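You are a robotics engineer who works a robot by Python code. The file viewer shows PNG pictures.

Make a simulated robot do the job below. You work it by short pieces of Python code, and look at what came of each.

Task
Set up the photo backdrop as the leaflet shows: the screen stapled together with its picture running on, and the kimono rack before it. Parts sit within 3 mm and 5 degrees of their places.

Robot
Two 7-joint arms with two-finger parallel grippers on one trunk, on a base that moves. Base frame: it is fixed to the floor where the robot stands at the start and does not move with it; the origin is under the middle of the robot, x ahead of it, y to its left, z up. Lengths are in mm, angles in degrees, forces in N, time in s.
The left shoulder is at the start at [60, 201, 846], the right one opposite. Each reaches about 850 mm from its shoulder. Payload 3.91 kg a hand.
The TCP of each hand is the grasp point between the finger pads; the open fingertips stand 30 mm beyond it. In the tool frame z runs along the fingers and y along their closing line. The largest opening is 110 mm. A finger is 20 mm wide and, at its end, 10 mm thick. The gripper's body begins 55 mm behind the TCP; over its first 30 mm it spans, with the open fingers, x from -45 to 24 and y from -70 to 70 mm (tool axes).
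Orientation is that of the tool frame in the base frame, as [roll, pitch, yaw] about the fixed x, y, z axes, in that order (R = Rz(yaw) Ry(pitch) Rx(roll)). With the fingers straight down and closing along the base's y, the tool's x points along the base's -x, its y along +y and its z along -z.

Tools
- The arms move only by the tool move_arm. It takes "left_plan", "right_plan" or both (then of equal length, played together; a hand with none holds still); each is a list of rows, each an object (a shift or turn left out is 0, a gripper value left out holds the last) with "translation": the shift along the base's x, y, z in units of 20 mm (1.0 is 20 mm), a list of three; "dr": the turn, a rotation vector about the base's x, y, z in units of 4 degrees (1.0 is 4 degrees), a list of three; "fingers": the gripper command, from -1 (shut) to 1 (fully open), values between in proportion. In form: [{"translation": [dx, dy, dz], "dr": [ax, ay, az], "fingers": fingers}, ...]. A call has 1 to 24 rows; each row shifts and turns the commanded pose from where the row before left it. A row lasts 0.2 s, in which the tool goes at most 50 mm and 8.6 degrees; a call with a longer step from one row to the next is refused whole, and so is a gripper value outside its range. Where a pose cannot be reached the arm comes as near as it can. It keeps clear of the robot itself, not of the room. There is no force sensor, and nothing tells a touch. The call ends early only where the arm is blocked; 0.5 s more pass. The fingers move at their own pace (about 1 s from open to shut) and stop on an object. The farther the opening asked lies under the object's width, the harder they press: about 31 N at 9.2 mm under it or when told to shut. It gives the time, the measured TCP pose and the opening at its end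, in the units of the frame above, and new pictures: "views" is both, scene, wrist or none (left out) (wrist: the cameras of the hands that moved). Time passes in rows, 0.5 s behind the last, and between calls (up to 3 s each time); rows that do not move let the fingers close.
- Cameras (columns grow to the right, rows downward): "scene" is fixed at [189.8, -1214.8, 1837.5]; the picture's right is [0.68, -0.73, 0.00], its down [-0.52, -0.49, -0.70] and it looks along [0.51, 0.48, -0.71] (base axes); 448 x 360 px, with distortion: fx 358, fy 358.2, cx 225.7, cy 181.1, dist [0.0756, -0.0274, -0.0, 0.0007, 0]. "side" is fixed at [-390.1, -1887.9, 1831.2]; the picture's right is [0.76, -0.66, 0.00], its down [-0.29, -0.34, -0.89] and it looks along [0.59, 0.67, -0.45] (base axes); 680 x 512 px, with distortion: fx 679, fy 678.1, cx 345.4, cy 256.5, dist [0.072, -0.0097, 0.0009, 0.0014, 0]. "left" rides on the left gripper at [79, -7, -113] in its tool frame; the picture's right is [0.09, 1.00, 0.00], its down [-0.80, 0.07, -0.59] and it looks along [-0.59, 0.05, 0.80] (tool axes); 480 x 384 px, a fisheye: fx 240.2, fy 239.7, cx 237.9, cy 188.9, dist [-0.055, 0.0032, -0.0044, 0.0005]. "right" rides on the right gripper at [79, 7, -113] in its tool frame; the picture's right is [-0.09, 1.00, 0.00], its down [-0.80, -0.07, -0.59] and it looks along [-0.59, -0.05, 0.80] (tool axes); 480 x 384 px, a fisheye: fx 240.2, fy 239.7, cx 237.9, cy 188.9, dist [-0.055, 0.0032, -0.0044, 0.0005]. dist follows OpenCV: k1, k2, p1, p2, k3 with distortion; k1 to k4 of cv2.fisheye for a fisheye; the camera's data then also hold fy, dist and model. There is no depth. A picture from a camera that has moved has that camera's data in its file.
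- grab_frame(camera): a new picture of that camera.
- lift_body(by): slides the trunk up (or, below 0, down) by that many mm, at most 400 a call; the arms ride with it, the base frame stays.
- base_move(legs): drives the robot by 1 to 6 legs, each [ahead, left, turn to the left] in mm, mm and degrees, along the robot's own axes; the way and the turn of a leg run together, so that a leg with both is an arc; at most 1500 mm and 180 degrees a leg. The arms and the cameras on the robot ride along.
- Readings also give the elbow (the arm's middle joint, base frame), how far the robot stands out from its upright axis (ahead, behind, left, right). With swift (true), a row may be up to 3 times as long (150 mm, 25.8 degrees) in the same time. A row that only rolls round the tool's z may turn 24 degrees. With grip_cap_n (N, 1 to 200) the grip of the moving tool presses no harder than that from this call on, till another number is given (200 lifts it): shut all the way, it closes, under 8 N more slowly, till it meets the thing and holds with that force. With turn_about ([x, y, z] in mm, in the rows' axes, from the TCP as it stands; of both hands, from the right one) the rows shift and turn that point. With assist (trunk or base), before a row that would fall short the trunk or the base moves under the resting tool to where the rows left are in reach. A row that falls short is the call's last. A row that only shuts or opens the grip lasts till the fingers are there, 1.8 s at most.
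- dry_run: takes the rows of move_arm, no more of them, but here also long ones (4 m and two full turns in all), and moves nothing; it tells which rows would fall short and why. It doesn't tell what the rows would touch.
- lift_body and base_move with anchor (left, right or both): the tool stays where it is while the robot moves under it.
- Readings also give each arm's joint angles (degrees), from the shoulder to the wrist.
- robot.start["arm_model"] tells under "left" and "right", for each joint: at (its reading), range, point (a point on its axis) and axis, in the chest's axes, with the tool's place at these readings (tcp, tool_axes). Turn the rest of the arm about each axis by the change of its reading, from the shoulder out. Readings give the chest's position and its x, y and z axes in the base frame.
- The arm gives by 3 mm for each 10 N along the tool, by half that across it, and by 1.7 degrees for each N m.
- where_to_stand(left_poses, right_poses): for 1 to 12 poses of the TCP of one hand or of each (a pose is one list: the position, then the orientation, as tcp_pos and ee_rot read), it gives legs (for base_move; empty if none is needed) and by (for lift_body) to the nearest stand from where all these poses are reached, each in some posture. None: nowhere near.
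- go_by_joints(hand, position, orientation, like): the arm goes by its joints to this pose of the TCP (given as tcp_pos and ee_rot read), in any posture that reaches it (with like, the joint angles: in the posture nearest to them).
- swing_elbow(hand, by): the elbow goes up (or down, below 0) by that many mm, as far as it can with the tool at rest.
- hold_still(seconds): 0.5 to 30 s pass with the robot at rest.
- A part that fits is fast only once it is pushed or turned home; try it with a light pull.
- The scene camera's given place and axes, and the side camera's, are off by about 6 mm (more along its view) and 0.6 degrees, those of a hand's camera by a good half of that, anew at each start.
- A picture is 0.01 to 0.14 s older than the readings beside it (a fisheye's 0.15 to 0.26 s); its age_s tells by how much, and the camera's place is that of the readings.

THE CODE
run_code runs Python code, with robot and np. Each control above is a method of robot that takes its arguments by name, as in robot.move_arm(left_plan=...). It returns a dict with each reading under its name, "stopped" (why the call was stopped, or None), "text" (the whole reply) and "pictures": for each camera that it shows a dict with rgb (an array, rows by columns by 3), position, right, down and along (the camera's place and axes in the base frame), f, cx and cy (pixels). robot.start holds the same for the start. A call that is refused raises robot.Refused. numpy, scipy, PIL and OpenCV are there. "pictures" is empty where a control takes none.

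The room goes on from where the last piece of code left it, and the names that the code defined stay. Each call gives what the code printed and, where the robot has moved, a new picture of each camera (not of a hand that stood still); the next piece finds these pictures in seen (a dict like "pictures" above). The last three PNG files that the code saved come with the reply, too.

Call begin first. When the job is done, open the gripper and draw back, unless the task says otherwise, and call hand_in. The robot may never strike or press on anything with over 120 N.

Request:
begin()

```text
The code runs in /workdir/runs/start0.
time: 0.0
left_tcp_pos: [432.5, 109.9, 1048.5]
left_ee_rot: [-179.9, -0.1, -180.0]
left_finger_gap: 110.0
left_joint angles: [-30.0, 21.7, 2.2, 61.1, -18.6, 107.3, 28.1]
left_elbow: [169.4, 250.4, 1160.9]
right_tcp_pos: [254.6, -407.1, 999.2]
right_ee_rot: [-180.0, -0.1, -180.0]
right_finger_gap: 110.1
right_joint angles: [30.8, -16.5, 7.3, 90.8, -16.4, 97.0, -26.9]
right_elbow: [-20.4, -270.3, 1166.9]
trunk travel left (down, up): [-290.0, 300.0]
robot x, y, heading: [0.5, 2.5, 0.2]
stands out: [483.0, 287.0, 327.0, 477.0]
chest position: [1.8, -0.1, 845.3]
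chest axes: [[1.0, 0.0, -0.001], [0.0, 1.0, 0.0005], [0.001, -0.0005, 1.0]]
at 0 s; pictures: scene, right, left, side
```

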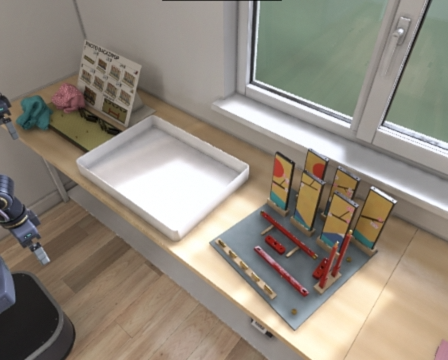

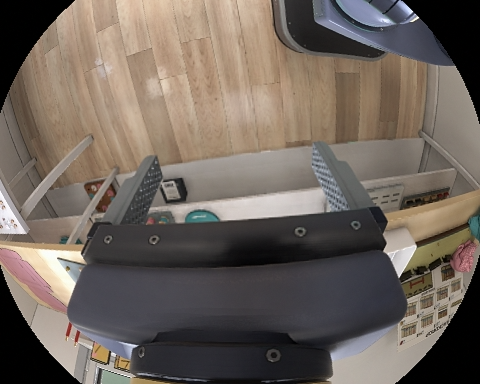

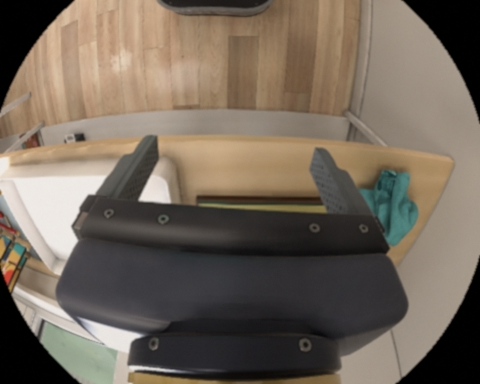

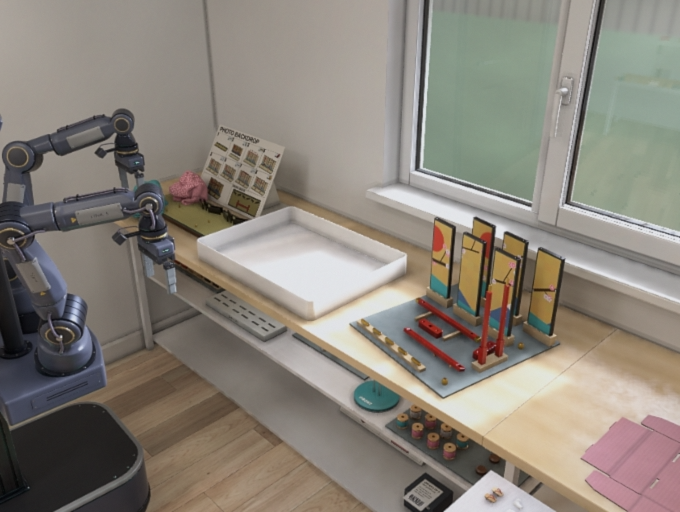

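```python
from PIL import Image
import cv2, json, os
print(robot.start.keys())
print(robot.start['arm_model'])
P=robot.start['pictures']
for k,v in P.items():
    print(k,{a:(b if a!='rgb' else b.shape) for a,b in v.items()})
def save(img,name,box=None,s=3):
    if isinstance(img,dict): img=img['rgb']
    if box is not None: img=img[box[1]:box[3],box[0]:box[2]]
    im=cv2.resize(np.ascontiguousarray(img),None,fx=s,fy=s,interpolation=cv2.INTER_CUBIC)
    Image.fromarray(im).save(name)
save(P['side'],'a.png',(150,110,310,250),7)
save(P['side'],'b.png',(340,200,580,410),5)
save(P['scene'],'c.png',(195,135,410,335),5)
print(os.listdir('.'))
```

```text
dict_keys(['stopped', 'text', 'time', 'left_tcp_pos', 'left_ee_rot', 'left_finger_gap', 'left_joint angles', 'left_elbow', 'right_tcp_pos', 'right_ee_rot', 'right_finger_gap', 'right_joint angles', 'right_elbow', 'trunk travel left (down, up)', 'robot x, y, heading', 'stands out', 'chest position', 'chest axes', 'pictures', 'arm_model'])
{'left': {'at': [-30.02, 21.69, 2.18, 61.12, -18.55, 107.32, 28.14], 'range': [[-129.0, 129.0], [-84.0, 118.0], [-147.0, 147.0], [2.0, 152.0], [-164.0, 164.0], [-115.0, 115.0], [-172.0, 172.0]], 'point': [[59.3, 146.6, -151.0], [59.1, 201.8, 0.2], [91.5, 216.6, 95.1], [167.0, 251.0, 316.7], [251.0, 206.0, 346.6], [429.5, 110.5, 410.0], [429.6, 110.5, 340.0]], 'axis': [[-0.001, 0.3434, 0.9392], [0.5007, 0.8132, -0.2968], [-0.3191, -0.1453, -0.9365], [0.531, 0.7911, -0.3037], [-0.8415, 0.4501, -0.2988], [0.4716, 0.8818, 0.0], [-0.001, 0.0005, 1.0]], 'slides': [False, False, False, False, False, False, False], 'tcp': [429.7, 110.4, 205.0], 'tool_axes': [[-1.0, 0.0, -0.001], [0.0, 1.0, -0.0005], [0.001, -0.0005, -1.0]]}, 'right': {'at': [30.81, -16.48, 7.31, 90.8, -16.37, 96.98, -26.87], 'range':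 [[-129.0, 129.0], [-84.0, 118.0], [-147.0, 147.0], [2.0, 152.0], [-164.0, 164.0], [-115.0, 115.0], [-172.0, 172.0]], 'point': [[59.3, -145.9, -150.8], [59.1, -201.0, 0.4], [34.3, -220.4, 96.8], [-23.5, -265.9, 321.6], [64.8, -310.6, 333.9], [252.7, -405.8, 359.9], [252.7, -405.8, 289.9]], 'axis': [[0.001, 0.3424, -0.9396], [0.5118, 0.807, 0.2947], [-0.2446, -0.1919, 0.9505], [0.4029, 0.8715, 0.2796], [0.8853, -0.4486, 0.1226], [0.452, 0.892, -0.0001], [0.001, -0.0006, -1.0]], 'slides': [False, False, False, False, False, False, False], 'tcp': [252.9, -405.9, 154.9], 'tool_axes': [[-1.0, 0.0, -0.001], [0.0, 1.0, -0.0006], [0.001, -0.0006, -1.0]]}}
scene {'position': array([  189.8, -1214.8,  1837.5]), 'right': array([ 0.6845, -0.729 ,  0.    ]), 'down': array([-0.5177, -0.486 , -0.7042]), 'along': array([ 0.5134,  0.482 , -0.71  ]), 'f': 358.0, 'cx': 225.7, 'cy': 181.1, 'fy': 358.2, 'dist': array([ 0.0756, -0.0274, -0.    ,  0.0007,  0.    ]), 'model': 'radial', 'age_s': 0.087, 'rgb': (360, 448, 3)}
right {'position': array([ 177.1, -399.7, 1111.9]), 'right': array([ 0.089 ,  0.996 , -0.0011]), 'down': array([ 0.8015, -0.071 ,  0.5938]), 'along': array([ 0.5913, -0.0537, -0.8047]), 'f': 240.2, 'cx': 237.9, 'cy': 188.9, 'fy': 239.7, 'dist': array([-0.055 ,  0.0032, -0.0044,  0.0005]), 'model': 'fisheye', 'age_s': 0.21, 'rgb': (384, 480, 3)}
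left {'position': array([ 353.8,  101.8, 1162.9]), 'right': array([-0.0868,  0.9962,  0.0016]), 'down': array([0.8014, 0.069 , 0.594 ]), 'along': array([ 0.5917,  0.0528, -0.8044]), 'f': 240.2, 'cx': 237.9, 'cy': 188.9, 'fy': 239.7, 'dist': array([-0.055 ,  0.0032, -0.0044,  0.0005]), 'model': 'fisheye', 'age_s': 0.212, 'rgb': (384, 480, 3)}
side {'position': array([ -390.1, -1887.9,  1831.2]), 'right': array([ 0.7551, -0.6556,  0.    ]), 'down': array([-0.2948, -0.3395, -0.8932]), 'along': array([ 0.5856,  0.6744, -0.4497]), 'f': 679.0, 'cx': 345.4, 'cy': 256.5, 'fy': 678.1, 'dist': array([ 0.072 , -0.0097,  0.0009,  0.0014,  0.    ]), 'model': 'radial', 'age_s': 0.095, 'rgb': (512, 680, 3)}
['now.json', '.link', '.new', 'a.png', '.mark', 'c.png', '.shown', 'printed.txt', 'pics', 'b.png']
at 0 s; pictures: a.png, b.png, c.png
```

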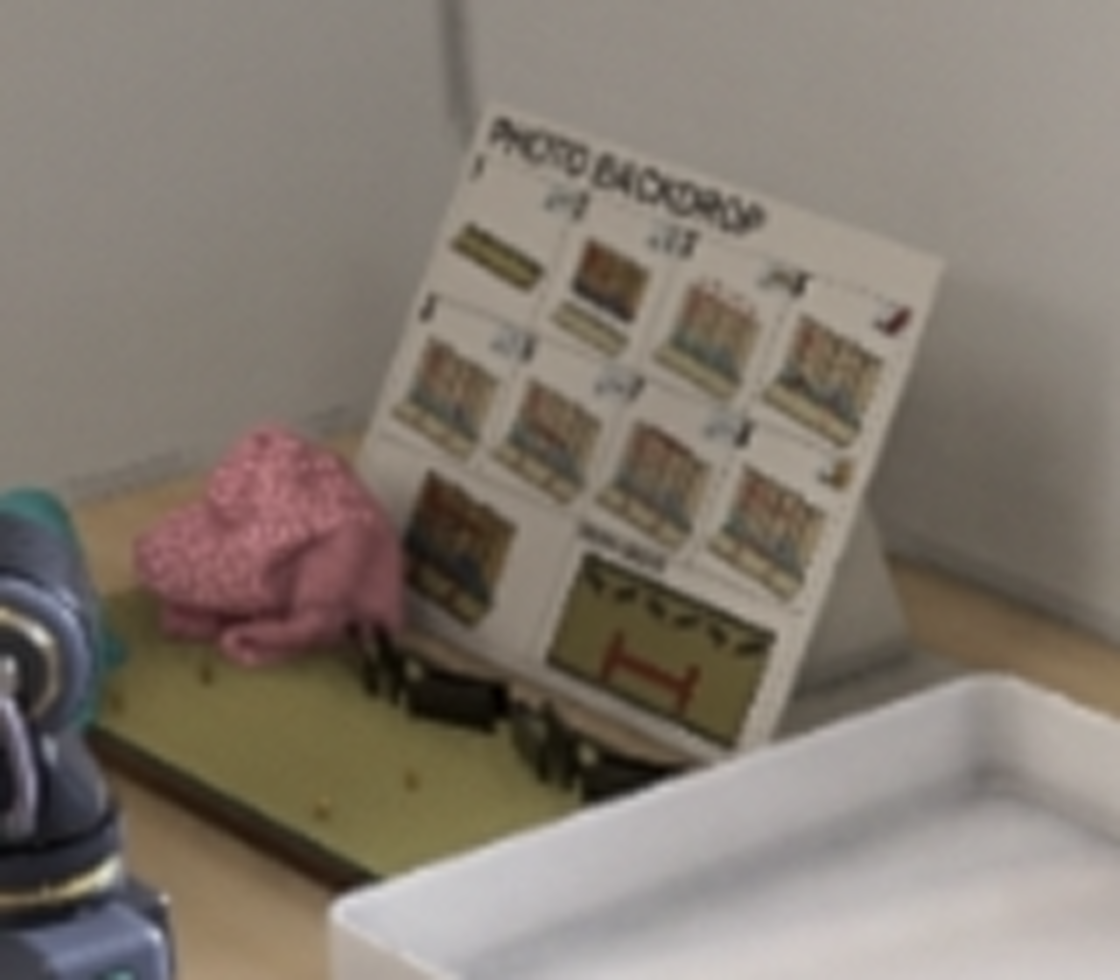

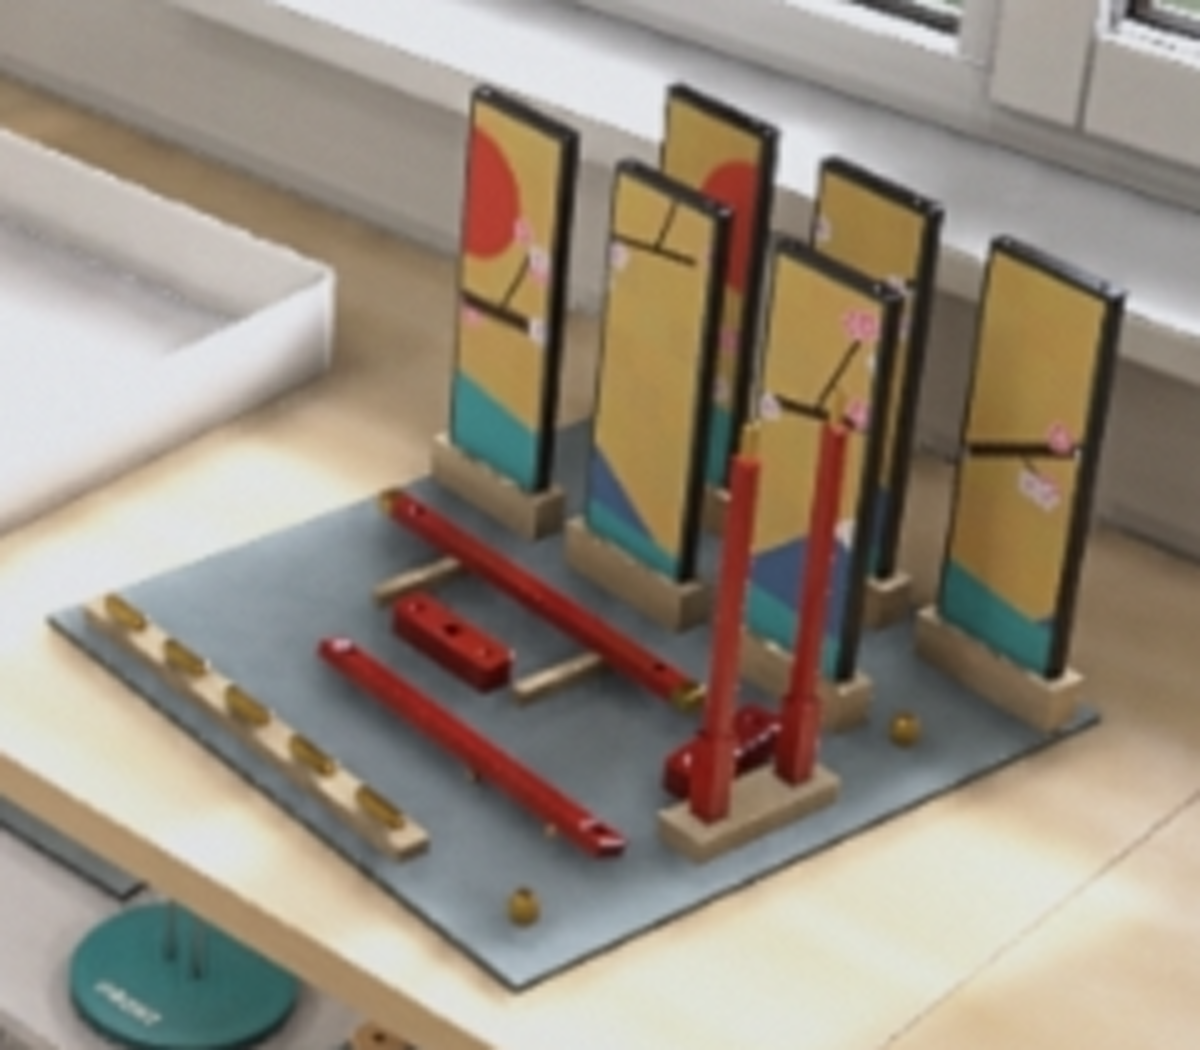

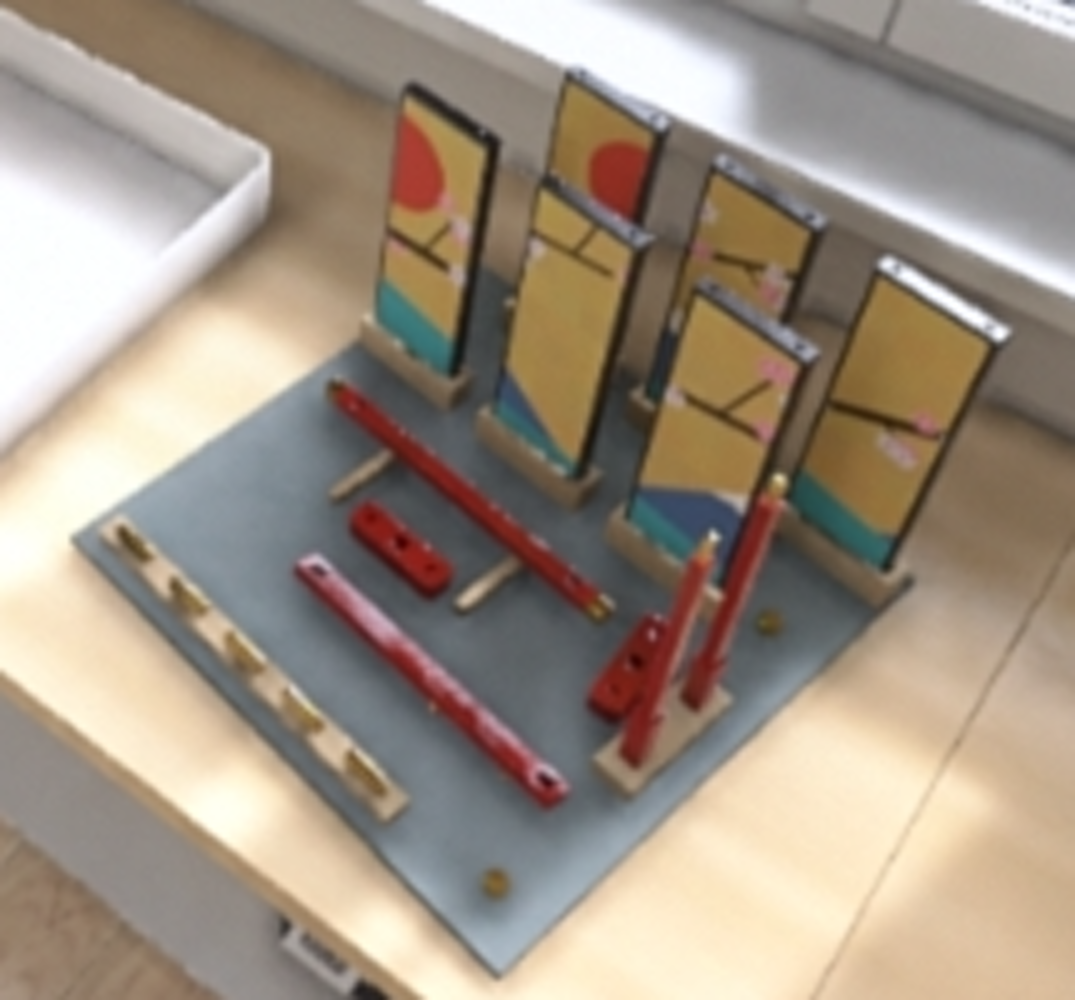

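```python
from scipy.spatial.transform import Rotation as Rot
from scipy.optimize import least_squares
np.set_printoptions(precision=2,suppress=True,linewidth=160)
def camK(c): return np.array([[c['f'],0,c['cx']],[0,c['fy'],c['cy']],[0,0,1.]])
def camR(c):
    M=np.array([c['right'],c['down'],c['along']],float)
    u,s,vt=np.linalg.svd(M); return u@vt   # world->cam
def proj(c,X):
    X=np.atleast_2d(np.array(X,float)); Xc=(X-c['position'])@camR(c).T
    d=c['dist']
    if c['model']=='fisheye':
        r=np.hypot(Xc[:,0],Xc[:,1]); th=np.arctan2(r,Xc[:,2])
        td=th*(1+d[0]*th**2+d[1]*th**4+d[2]*th**6+d[3]*th**8)
        s=td/np.maximum(r,1e-9)
        return np.stack([c['f']*Xc[:,0]*s+c['cx'],c['fy']*Xc[:,1]*s+c['cy']],1)
    x=Xc[:,0]/Xc[:,2];y=Xc[:,1]/Xc[:,2];r2=x*x+y*y
    k=1+d[0]*r2+d[1]*r2**2+d[4]*r2**3
    xd=x*k+2*d[2]*x*y+d[3]*(r2+2*x*x); yd=y*k+d[2]*(r2+2*y*y)+2*d[3]*x*y
    return np.stack([c['f']*xd+c['cx'],c['fy']*yd+c['cy']],1)
def rays(c,uv):
    uv=np.atleast_2d(np.array(uv,float)); d=c['dist']
    if c['model']=='fisheye':
        x=(uv[:,0]-c['cx'])/c['f']; y=(uv[:,1]-c['cy'])/c['fy']; td=np.hypot(x,y); th=td.copy()
        for _ in range(20):
            f=th*(1+d[0]*th**2+d[1]*th**4+d[2]*th**6+d[3]*th**8)-td
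            fp=1+3*d[0]*th**2+5*d[1]*th**4+7*d[2]*th**6+9*d[3]*th**8
            th=th-f/fp
        s=np.sin(th)/np.maximum(td,1e-9)
        v=np.stack([x*s,y*s,np.cos(th)],1)
    else:
        p=cv2.undistortPoints(uv.reshape(-1,1,2),camK(c),np.array(d)).reshape(-1,2)
        v=np.c_[p,np.ones(len(p))]; v/=np.linalg.norm(v,axis=1)[:,None]
    return v@camR(c)
def onz(c,uv,z):
    v=rays(c,uv); t=(z-c['position'][2])/v[:,2]; return c['position']+v*t[:,None]
def tri(obs):
    A=np.zeros((3,3));b=np.zeros(3)
    for c,uv in obs:
        v=rays(c,uv)[0]; M=np.eye(3)-np.outer(v,v); A+=M; b+=M@c['position']
    X=np.linalg.solve(A,b)
    return X,[np.round(proj(c,X)[0]-np.array(uv),1).tolist() for c,uv in obs]
sc,sd=P['scene'],P['side']
def cs(u,v): return (195+(u+.5)/5-.5,135+(v+.5)/5-.5)
def bs(u,v): return (340+(u+.5)/5-.5,200+(v+.5)/5-.5)
pairs={'matFL':((73,542),(48,622)),'matFR':((499,975),(516,990)),'matBR':((913,580),(1100,716)),
'ball1':((495,884),(523,906)),'ball2':((769,622),(904,729)),'post1':((711,540),(753,426)),'post2':((778,482),(840,392)),
'p6topR':((1000,335),(1115,292)),'p6topL':((888,262),(1000,240)),'p1topL':((410,88),(482,90)),'p1topR':((494,140),(570,133))}
for k,(a,b) in pairs.items(): print(k,*tri([(sc,cs(*a)),(sd,bs(*b))]))
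for k,(a,b) in {'leafTL':((85,39),(220,125)),'leafTR':((142,65),(285,147)),'trayFR':((178,233),(311,304)),'trayBR':((249,166),(406,254)),'trayFL':((77,161),(198,240)),'trayBL':((154,116),(291,207))}.items(): print(k,*tri([(sc,a),(sd,b)]))
save(P['scene'],'a.png',(0,25,170,185),6)
```

```text
matFL [ 674.22 -680.21  809.62] [[-0.4, 0.0], [0.5, -0.0]]
matFR [  634.28 -1062.97   805.14] [[-0.7, 0.1], [0.8, -0.2]]
matBR [ 1042.85 -1109.69   805.65] [[-0.5, 0.2], [0.6, -0.2]]
ball1 [  670.22 -1033.51   819.3 ] [[-0.4, 0.1], [0.5, -0.1]]
ball2 [  939.58 -1059.     816.45] [[-0.5, 0.2], [0.6, -0.2]]
post1 [  795.4  -1047.02  1045.6 ] [[-0.4, 0.1], [0.4, -0.2]]
post2 [  853.13 -1053.38  1046.07] [[-0.4, 0.1], [0.4, -0.2]]
p6topR [ 1017.97 -1093.86  1061.49] [[-0.6, 0.2], [0.6, -0.3]]
p6topL [ 1028.83 -1020.55  1060.32] [[-0.8, 0.4], [0.8, -0.5]]
p1topL [ 961.92 -720.76 1064.47] [[0.1, -0.0], [-0.2, 0.1]]
p1topR [ 959.49 -789.22 1061.97] [[-0.1, 0.0], [0.1, -0.0]]
leafTL [ 970.3   435.56 1082.44] [[-0.2, -0.1], [0.2, 0.1]]
leafTR [1007.89   54.36 1076.46] [[-0.4, -0.1], [0.4, 0.1]]
trayFR [ 602.15 -605.26  868.6 ] [[-1.1, 0.1], [1.3, 0.1]]
trayBR [1003.68 -574.29  880.88] [[-0.3, 0.1], [0.4, -0.1]]
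trayFL [559.87 -65.11 884.38] [[-0.3, -0.1], [0.4, 0.1]]
trayBL [955.9  -43.41 885.85] [[-0.9, -0.1], [1.1, 0.2]]
at 0 s; pictures: a.png
```

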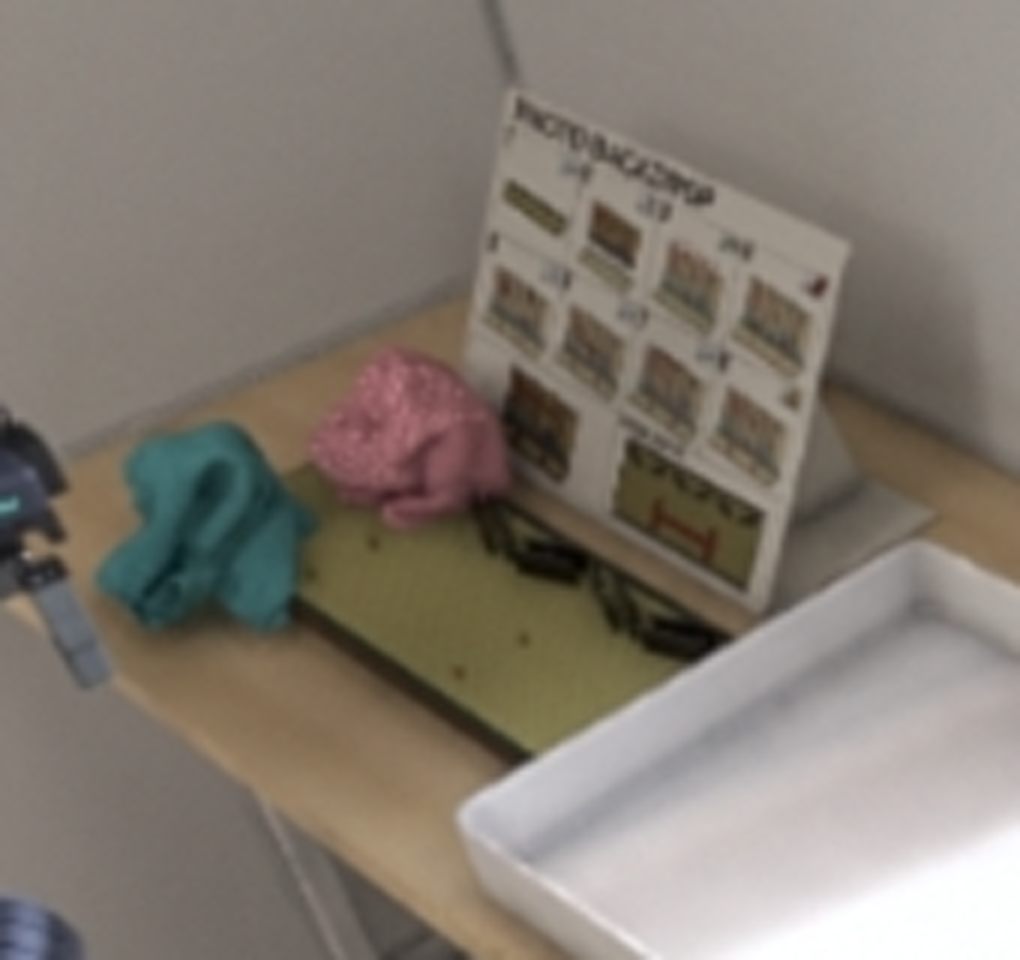

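```python
S={'r':robot.start}
def upd(r):
    S['r']=r
    if r.get('stopped'): print('STOPPED:',r['stopped'])
    return r
def pos(h): return np.array(S['r'][h+'_tcp_pos'],float)
def rot(h): return Rot.from_euler('xyz',S['r'][h+'_ee_rot'],degrees=True)
def eul(R): return R.as_euler('xyz',degrees=True)
DOWN=Rot.from_matrix(np.array([[-1,0,0],[0,1,0],[0,0,-1.]]))
def ori(yaw=0,pitch=0,roll=0):
    # yaw about z; pitch>0 swings the fingers forward (towards the yawed +x); roll about yawed x
    return Rot.from_euler('z',yaw,degrees=True)*Rot.from_euler('x',roll,degrees=True)*Rot.from_euler('y',-pitch,degrees=True)*DOWN
def st(h=None):
    r=S['r']
    for k in ([h] if h else ['left','right']):
        print(k,'pos',pos(k),'rot',r[k+'_ee_rot'],'gap',r[k+'_finger_gap'],'q',r[k+'_joint angles'],'elb',r[k+'_elbow'])
    print('base',r['robot x, y, heading'],'chest',r['chest position'],'out',r['stands out'],'t',r['time'])
print(onz(sd,[(484,436),(300,330),(120,222)],803))
print(onz(sc,[(100,196),(200,292),(270,355)],803))
print('base front',onz(P['left'],[(215,14)],0),onz(P['left'],[(215,14)],250))
print('sill',tri([(sc,(213,104)),(sd,(367,191))]))
r=upd(robot.lift_body(by=250)); st()
print(r['text'])
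```

```text
[[  603.5  -1207.17   803.  ]
 [  556.96  -605.41   803.  ]
 [  503.41   420.14   803.  ]]
[[  544.81  -212.78   803.  ]
 [  530.82  -785.34   803.  ]
 [  535.31 -1055.21   803.  ]]
base front [[223.72 -13.06   0.  ]] [[251.68  11.64 250.  ]]
sill (array([1117.01, -267.97,  973.22]), [[-0.2, 0.0], [0.3, -0.0]])
left pos [ 433.   110.1 1297.9] rot [180.0, -0.1, -180.0] gap 110.0 q [-29.9, 21.7, 2.3, 61.3, -18.6, 107.3, 28.2] elb [169.7, 249.8, 1415.5]
right pos [ 256.3 -406.2 1248.8] rot [179.9, -0.1, -180.0] gap 110.1 q [31.0, -16.4, 7.4, 90.8, -16.3, 97.0, -26.9] elb [-20.3, -265.7, 1415.9]
base [0.5, 2.5, 0.2] chest [0.8, -0.2, 1096.4] out [483.0, 287.0, 328.0, 477.0] t 3.5
time: 3.5
left_tcp_pos: [433.0, 110.1, 1297.9]
left_ee_rot: [180.0, -0.1, -180.0]
left_finger_gap: 110.0
left_joint angles: [-29.9, 21.7, 2.3, 61.3, -18.6, 107.3, 28.2]
left_elbow: [169.7, 249.8, 1415.5]
right_tcp_pos: [256.3, -406.2, 1248.8]
right_ee_rot: [179.9, -0.1, -180.0]
right_finger_gap: 110.1
right_joint angles: [31.0, -16.4, 7.4, 90.8, -16.3, 97.0, -26.9]
right_elbow: [-20.3, -265.7, 1415.9]
trunk travel left (down, up): [-540.0, 50.0]
robot x, y, heading: [0.5, 2.5, 0.2]
stands out: [483.0, 287.0, 328.0, 477.0]
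chest position: [0.8, -0.2, 1096.4]
chest axes: [[1.0, 0.0, -0.001], [0.0, 1.0, 0.0004], [0.001, -0.0004, 1.0]]
at 4 s; pictures: scene, right, left, side
```

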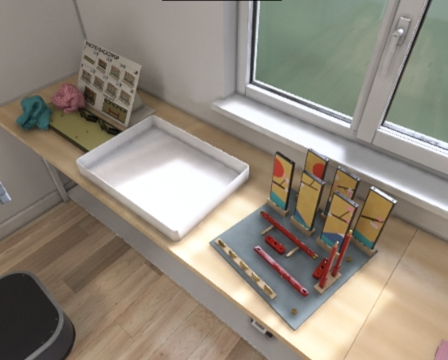

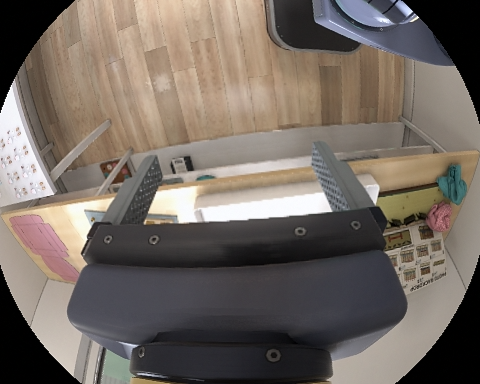

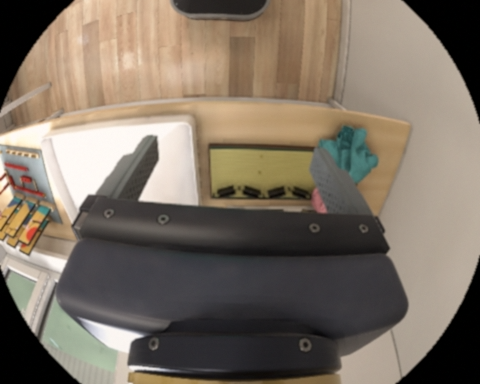

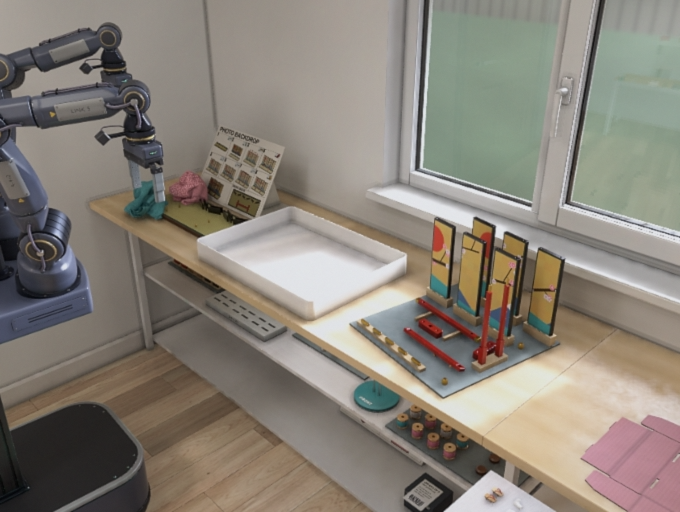

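```python
CMD={}
def mkrows(p0,R0,p1,R1,step=40,astep=8,f=None,nmin=1):
    d=np.array(p1,float)-p0; rv=(R1*R0.inv()).as_rotvec(degrees=True)
    n=int(max(nmin,np.ceil(np.linalg.norm(d)/step),np.ceil(np.linalg.norm(rv)/astep)))
    rows=[]
    for i in range(n):
        row={'translation':(d/n/20).tolist(),'dr':(rv/n/4).tolist()}
        if f is not None: row['fingers']=f
        rows.append(row)
    return rows
def play(h,rows,views='none',**kw):
    r=None
    for i in range(0,len(rows),24):
        r=upd(robot.move_arm(**{h+'_plan':rows[i:i+24]},views=views,**kw))
        if r.get('stopped'): break
    return r
def goto(h,p=None,R=None,step=40,astep=8,f=None,dry=False,verbose=True,**kw):
    p0,R0=pos(h),rot(h)
    p=p0 if p is None else np.array(p,float); R=R0 if R is None else R
    rows=mkrows(p0,R0,p,R,step,astep,f)
    if dry:
        rr=mkrows(p0,R0,p,R,4000,170)
        print(robot.dry_run(**{h+'_plan':rr})['text']); return
    r=play(h,rows,**kw)
    if verbose: print(h,'at',pos(h),'err',pos(h)-p,'rerr',(rot(h)*R.inv()).as_rotvec(degrees=True),'gap',r[h+'_finger_gap'])
    return r
def grab(h):
    r=robot.grab_frame(camera=h); return r['pictures'][h]
def flip(c): return c['rgb'][::-1,::-1]
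r=upd(robot.base_move(legs=[[130,0,0]])); st()
goto('left',[760,245,1100],ori(0,40),dry=True)
```

```text
left pos [ 564.4  111.4 1298.1] rot [180.0, -0.2, -179.9] gap 110.0 q [-29.9, 21.8, 2.3, 61.1, -18.6, 107.4, 28.1] elb [300.2, 251.8, 1410.6]
right pos [ 388.  -406.9 1248.8] rot [179.9, -0.2, -179.9] gap 110.1 q [31.0, -16.4, 7.5, 90.7, -16.3, 97.1, -26.9] elb [110.6, -266.1, 1416.6]
base [130.6, 2.7, 0.1] chest [132.7, -0.9, 1093.7] out [484.0, 287.0, 327.0, 477.0] t 5.2
every row is in reach
at 5 s; pictures: scene, right, left, side
```

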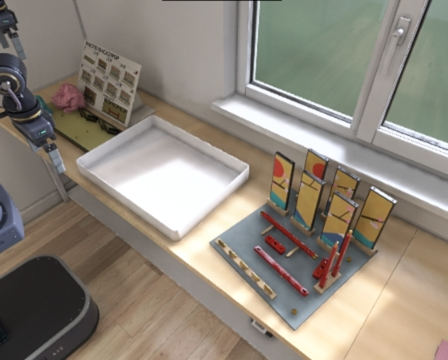

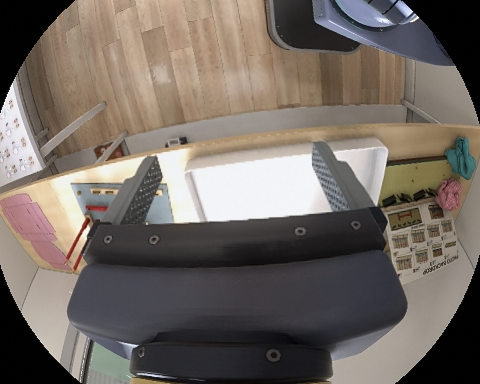

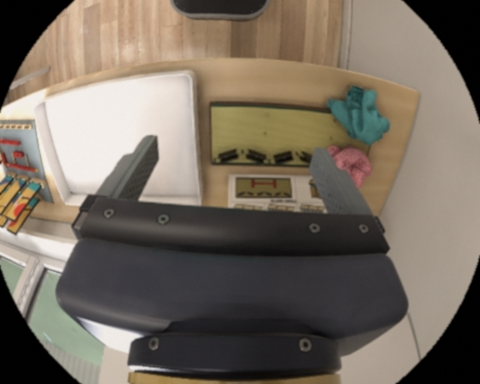

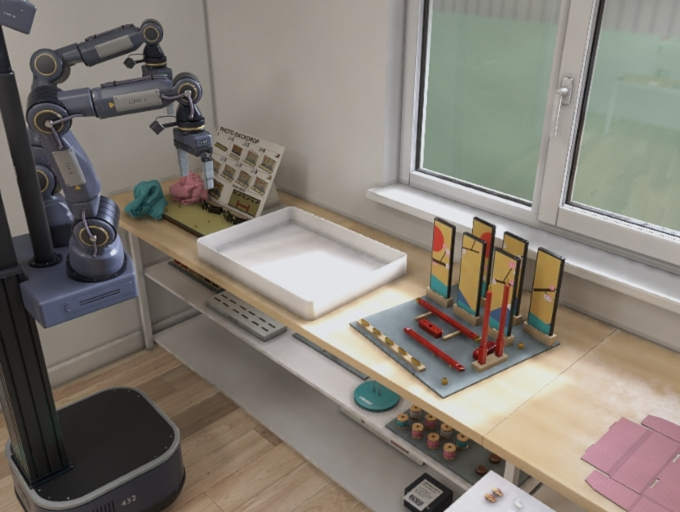

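```python
goto('left',[800,235,1060],ori(0,48)); st('left')
L1=grab('left'); save(flip(L1),'a.png',(0,150,480,384),3)
```

```text
left at [ 798.   233.6 1059.7] err [-2.  -1.4 -0.3] rerr [-0.13  0.1   0.05] gap 110.0
left pos [ 798.   233.6 1059.7] rot [-179.8, 47.9, -179.8] gap 110.0 q [-10.4, 35.5, -14.3, 88.2, -39.6, 10.6, 29.5] elb [384.8, 263.0, 1368.4]
base [130.5, 2.7, 0.1] chest [132.5, -0.5, 1093.8] out [698.0, 287.0, 320.0, 477.0] t 7.4
at 7 s; pictures: scene, left, side, a.png
```

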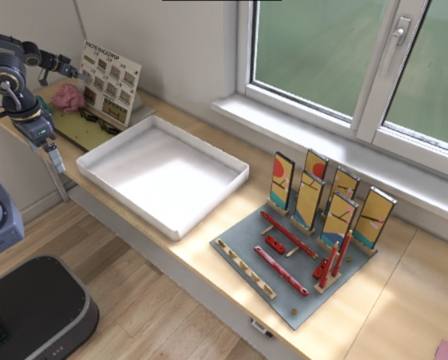

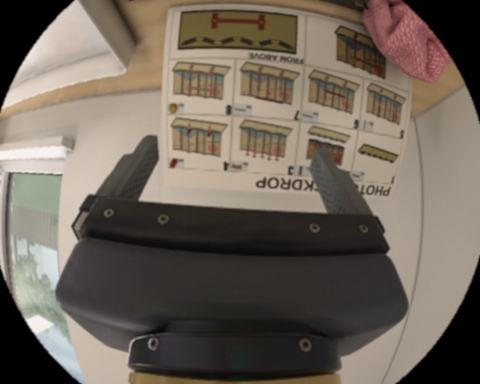

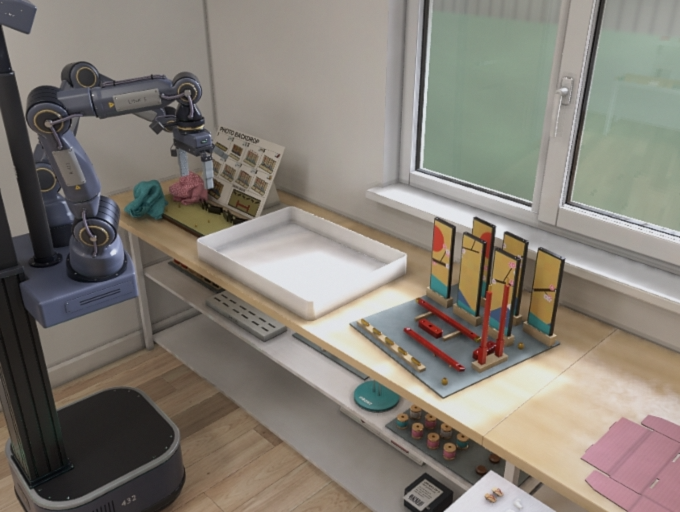

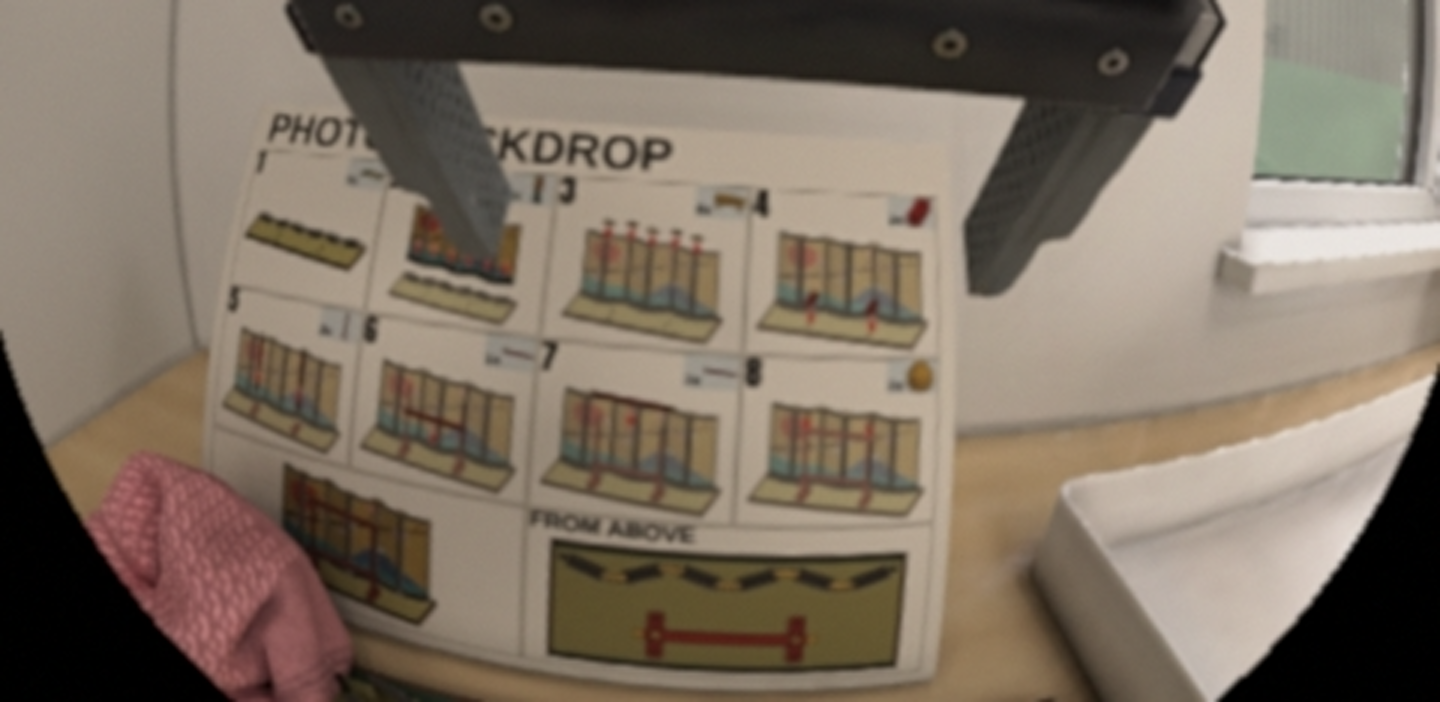

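```python
def a6(u,v): return ((u+.5)/6-.5,25+(v+.5)/6-.5)
def a7(u,v): return (150+(u+.5)/7-.5,110+(v+.5)/7-.5)
TL,e=tri([(sc,a6(512,87)),(sd,a7(488,104)),(L1,(391,197))]);print(TL,e)
TR,e=tri([(sc,a6(850,245)),(sd,a7(943,262)),(L1,(160.7,184.7))]);print(TR,e)
BR,e=tri([(sc,a6(762,614)),(L1,(165.7,6.3))]);print(BR,e)
```

```text
[1022.32  537.4  1041.21] [[0.3, -1.5], [-0.5, 3.0], [-0.0, 3.0]]
[1048.1   119.16 1043.77] [[-0.1, -1.6], [-0.2, 2.4], [-0.5, 1.2]]
[899.31 110.68 779.97] [[0.4, -0.7], [-0.1, -2.0]]
at 7 s; pictures: none, as the robot has not moved
```

```python
goto('left',[800,360,1090],ori(0,52)); st('left')
L2=grab('left'); save(L2,'a.png',(0,0,480,234),3); save(L1,'b.png',(0,0,480,234),3)
```

```text
left at [ 799.   361.7 1089.3] err [-1.   1.7 -0.7] rerr [-0.06 -0.2   0.02] gap 110.0
left pos [ 799.   361.7 1089.3] rot [-179.9, 52.2, -179.9] gap 110.0 q [23.0, 31.2, 14.2, 82.5, -32.8, 13.9, 3.5] elb [349.8, 363.5, 1342.8]
base [130.4, 2.7, 0.1] chest [132.0, -0.7, 1095.1] out [700.0, 287.0, 430.0, 476.0] t 9.1
at 9 s; pictures: scene, left, side, a.png, b.png
```

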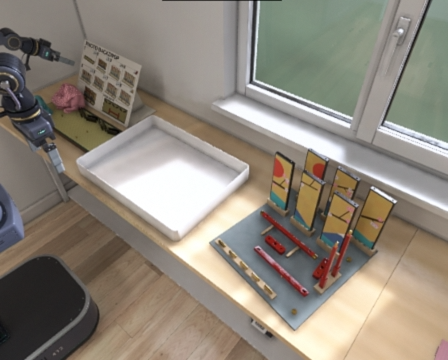

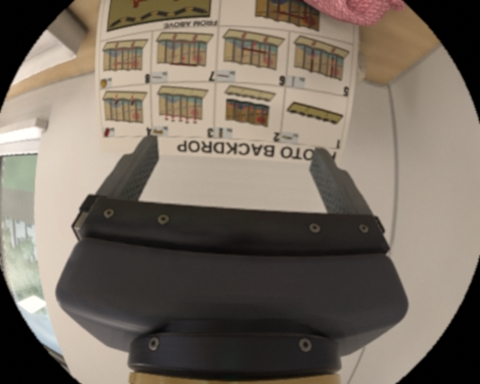

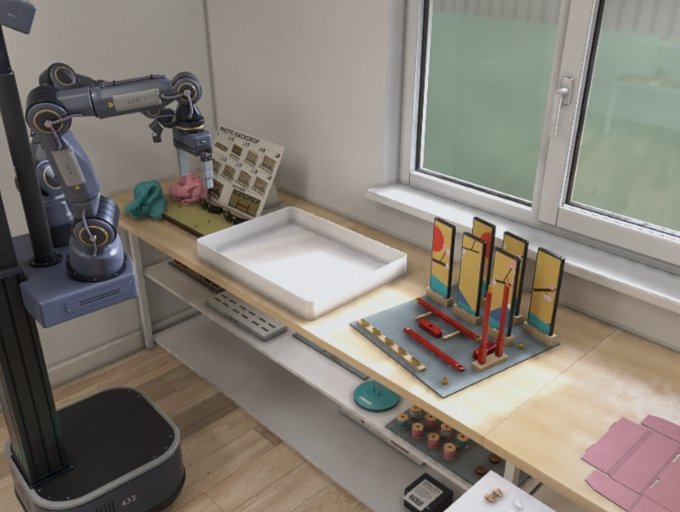

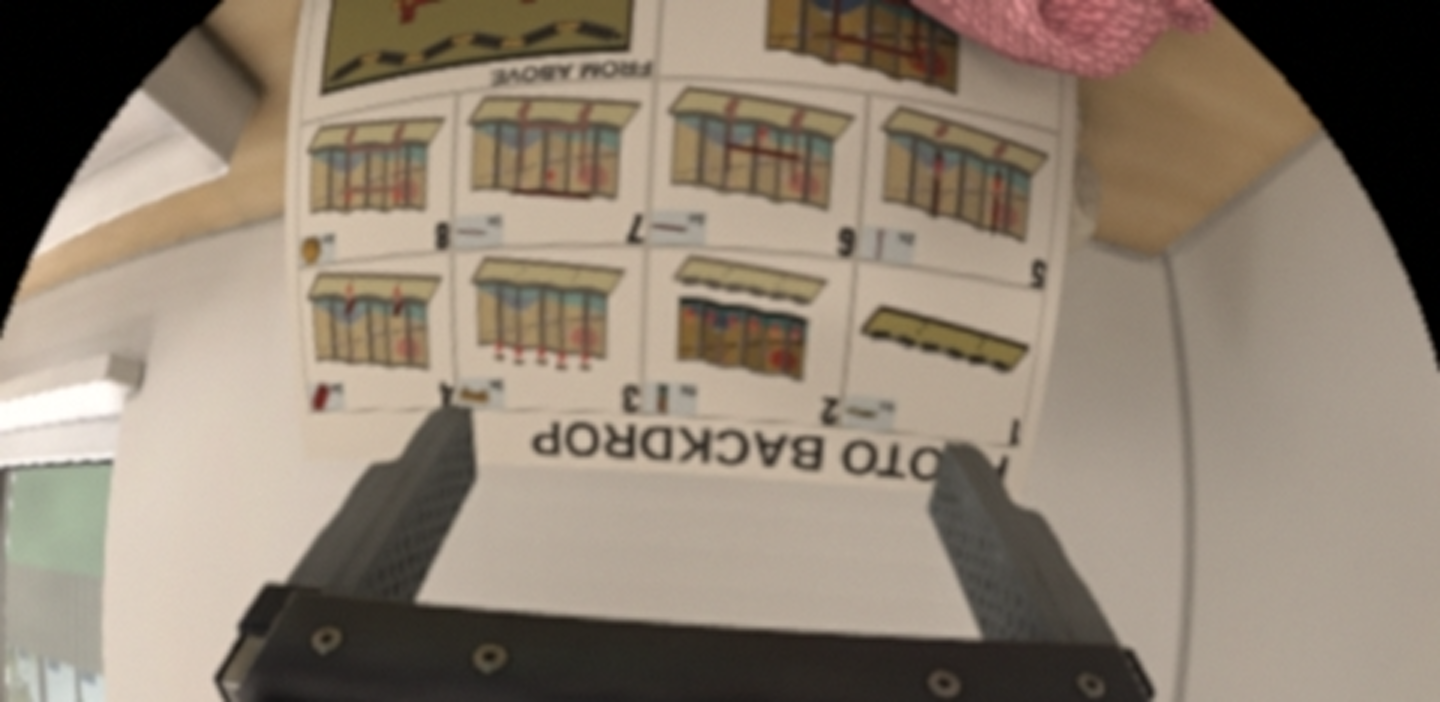

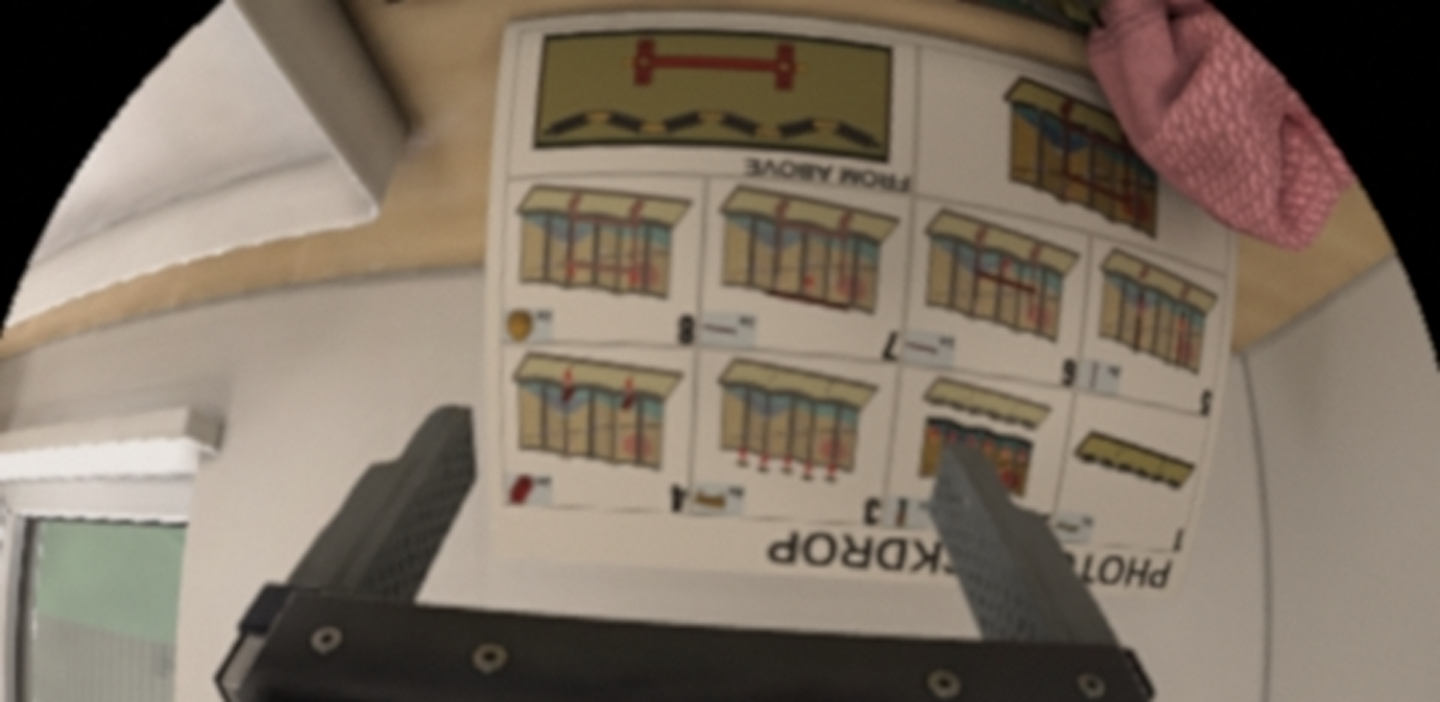

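```python
def z(u,v,s=3,x0=0,y0=0): return (x0+(u+.5)/s-.5,y0+(v+.5)/s-.5)
pts=[]
for a,b in [((533,148),(322,95)),((887,162),(630,50)),((518,325),(311,250)),((520,490),(320,398)),((1178,540),(1015,432)),((1205,403),(1038,274)),((1068,372),(845,241))]:
    X,e=tri([(L1,z(*a)),(L2,z(*b))]); print(X,e); pts.append(X)
pts=np.array(pts); lc=pts.mean(0); n=np.linalg.svd(pts-lc)[2][2]; n*=-np.sign(n[0]); print(lc,n)
lu=np.cross([0,0,1],n); lu/=np.linalg.norm(lu); lv=np.cross(lu,n); print(lu,lv)
def rect(c,O,U,V,w,h,s):
    # image of plane patch centred on O, U right, V down, w x h mm, s px/mm
    xs=(np.arange(int(w*s))+.5)/s-w/2; ys=(np.arange(int(h*s))+.5)/s-h/2
    X=np.array(O)+xs[None,:,None]*np.array(U)+ys[:,None,None]*np.array(V)
    uv=proj(c,X.reshape(-1,3)).reshape(len(ys),len(xs),2).astype(np.float32)
    return cv2.remap(np.ascontiguousarray(c['rgb']),uv[...,0],uv[...,1],cv2.INTER_CUBIC)
Image.fromarray(rect(L1,lc,lu,lv,500,400,2.5)).save('a.png')
```

```text
[932.99 141.4  854.02] [[0.2, -1.0], [-0.2, 0.9]]
[926.68 310.73 848.76] [[0.4, -1.3], [-0.3, 1.3]]
[977.42 140.93 933.93] [[0.2, -0.7], [-0.1, 0.6]]
[1019.72  143.9  1008.7 ] [[0.1, -0.4], [-0.1, 0.3]]
[1009.61  530.63 1003.94] [[0.1, -0.3], [-0.1, 0.3]]
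[968.01 527.78 926.2 ] [[0.2, -0.6], [-0.2, 0.7]]
[968.42 422.19 929.05] [[0.2, -0.6], [-0.2, 0.7]]
[971.84 316.8  929.23] [-0.87 -0.02  0.49]
[ 0.02 -1.    0.  ] [-0.49 -0.01 -0.87]
at 9 s; pictures: a.png
```

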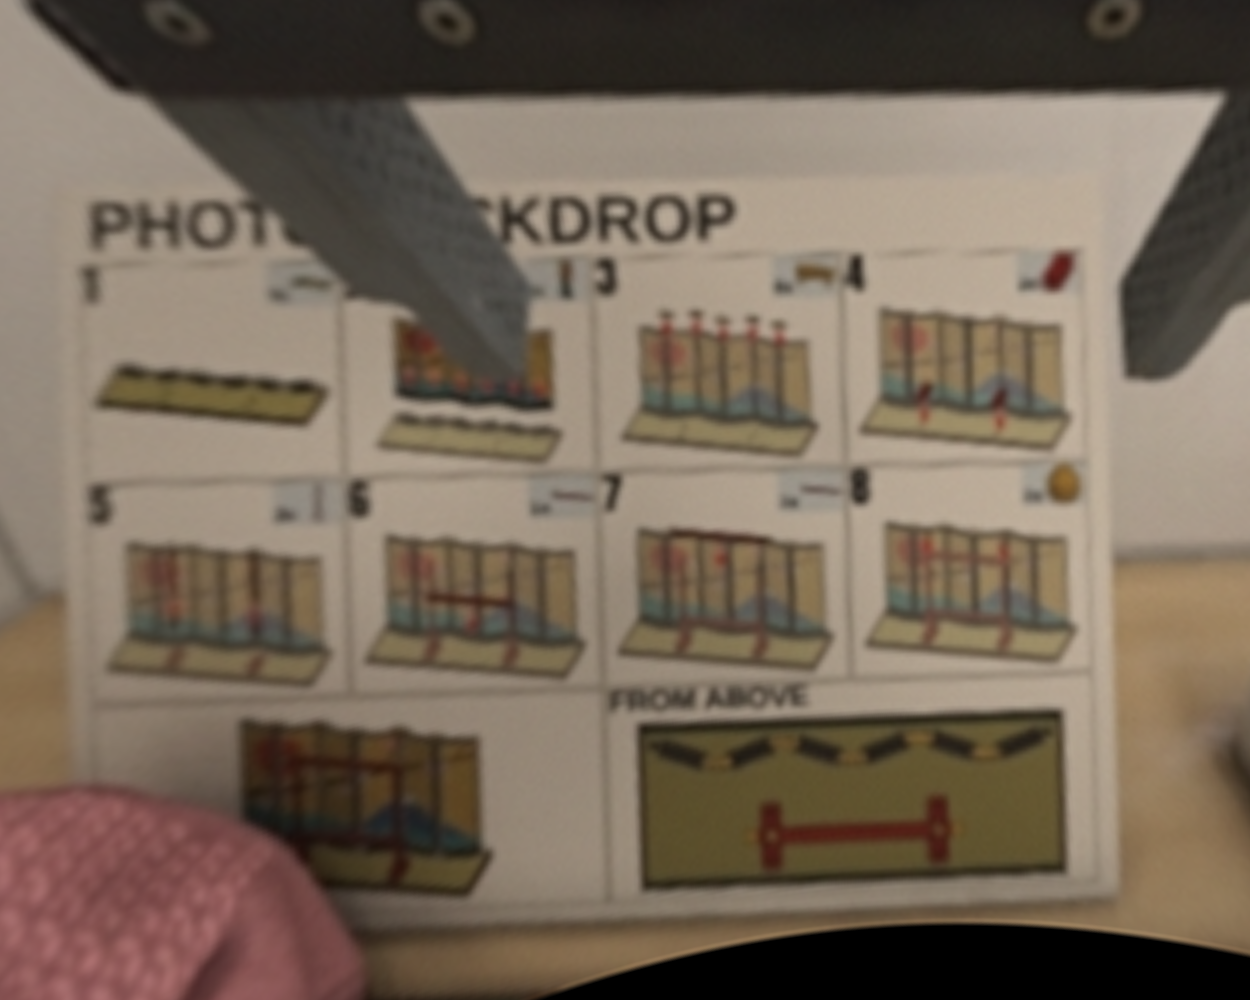

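```python
def leafpt(u,v): return lc+lu*(u/2.5-250)+lv*(v/2.5-200)
def viewleaf(h,u,v,pitch=66,clear=45):
    R=ori(0,pitch); M=R.as_matrix(); T=leafpt(u,v)
    d=M@np.array([-0.25,0,0.968])   # view direction a bit below centre
    camoff=M@np.array([79,-7 if h=='left' else 7,-113.]); tip=M@np.array([0,0,30.])
    # tip=(T-d*t-camoff)+tip ; (tip-lc).n=clear
    t=(np.dot(T-camoff+tip-lc,n)-clear)/np.dot(d,n)
    return T-d*t-camoff,R,t
LV=[]
for u,v in [(340,400),(840,400),(840,600),(340,600)]:
    p,R,t=viewleaf('left',u,v); print(p,t, p+R.apply([79,0,-113]))
```

```text
[ 935.87  438.12 1022.01] 191.57365558203452 [800.51 438.12 995.8 ]
[ 939.34  238.15 1022.01] 191.57365558203455 [803.98 238.15 995.8 ]
[900.26 237.47 952.21] 191.57365558203458 [764.9  237.47 926.  ]
[896.79 437.44 952.21] 191.57365558203455 [761.43 437.44 926.  ]
at 9 s; pictures: none, as the robot has not moved
```

```python
LV=[]
for i,(u,v,cl) in enumerate([(380,420,50),(800,420,50),(620,600,55)]):
    p,R,t=viewleaf('left',u,v,clear=cl); goto('left',p,R,step=30); c=grab('left'); LV.append(c)
    Image.fromarray(rect(c,leafpt(u,v+30),lu,lv,260,200,5)).save('abc'[i]+'.png')
goto('left',[780,280,1080],ori(0,40)); st('left')
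```

```text
left at [ 926.8  423.3 1017.5] err [-0.2   1.25  1.59] rerr [ 0.16  0.2  -0.23] gap 110.0
left at [ 928.5  253.6 1013.7] err [-1.41 -0.48 -2.21] rerr [ 0.12 -0.1   0.47] gap 110.0
left at [890.5 323.4 955.6] err [ 2.24 -2.06  1.63] rerr [-0.16 -0.2  -0.07] gap 110.0
left at [ 779.2  282.2 1080.8] err [-0.8  2.2  0.8] rerr [-0.23  0.1   0.01] gap 110.0
left pos [ 779.2  282.2 1080.8] rot [-179.7, 39.9, -179.8] gap 110.0 q [-2.1, 31.0, -7.8, 83.5, -21.2, 25.1, 5.4] elb [361.5, 292.8, 1368.4]
base [130.4, 2.7, 0.1] chest [130.5, -1.1, 1094.4] out [677.0, 287.0, 354.0, 477.0] t 15.1
at 15 s; pictures: scene, left, side, a.png, b.png, c.png
```

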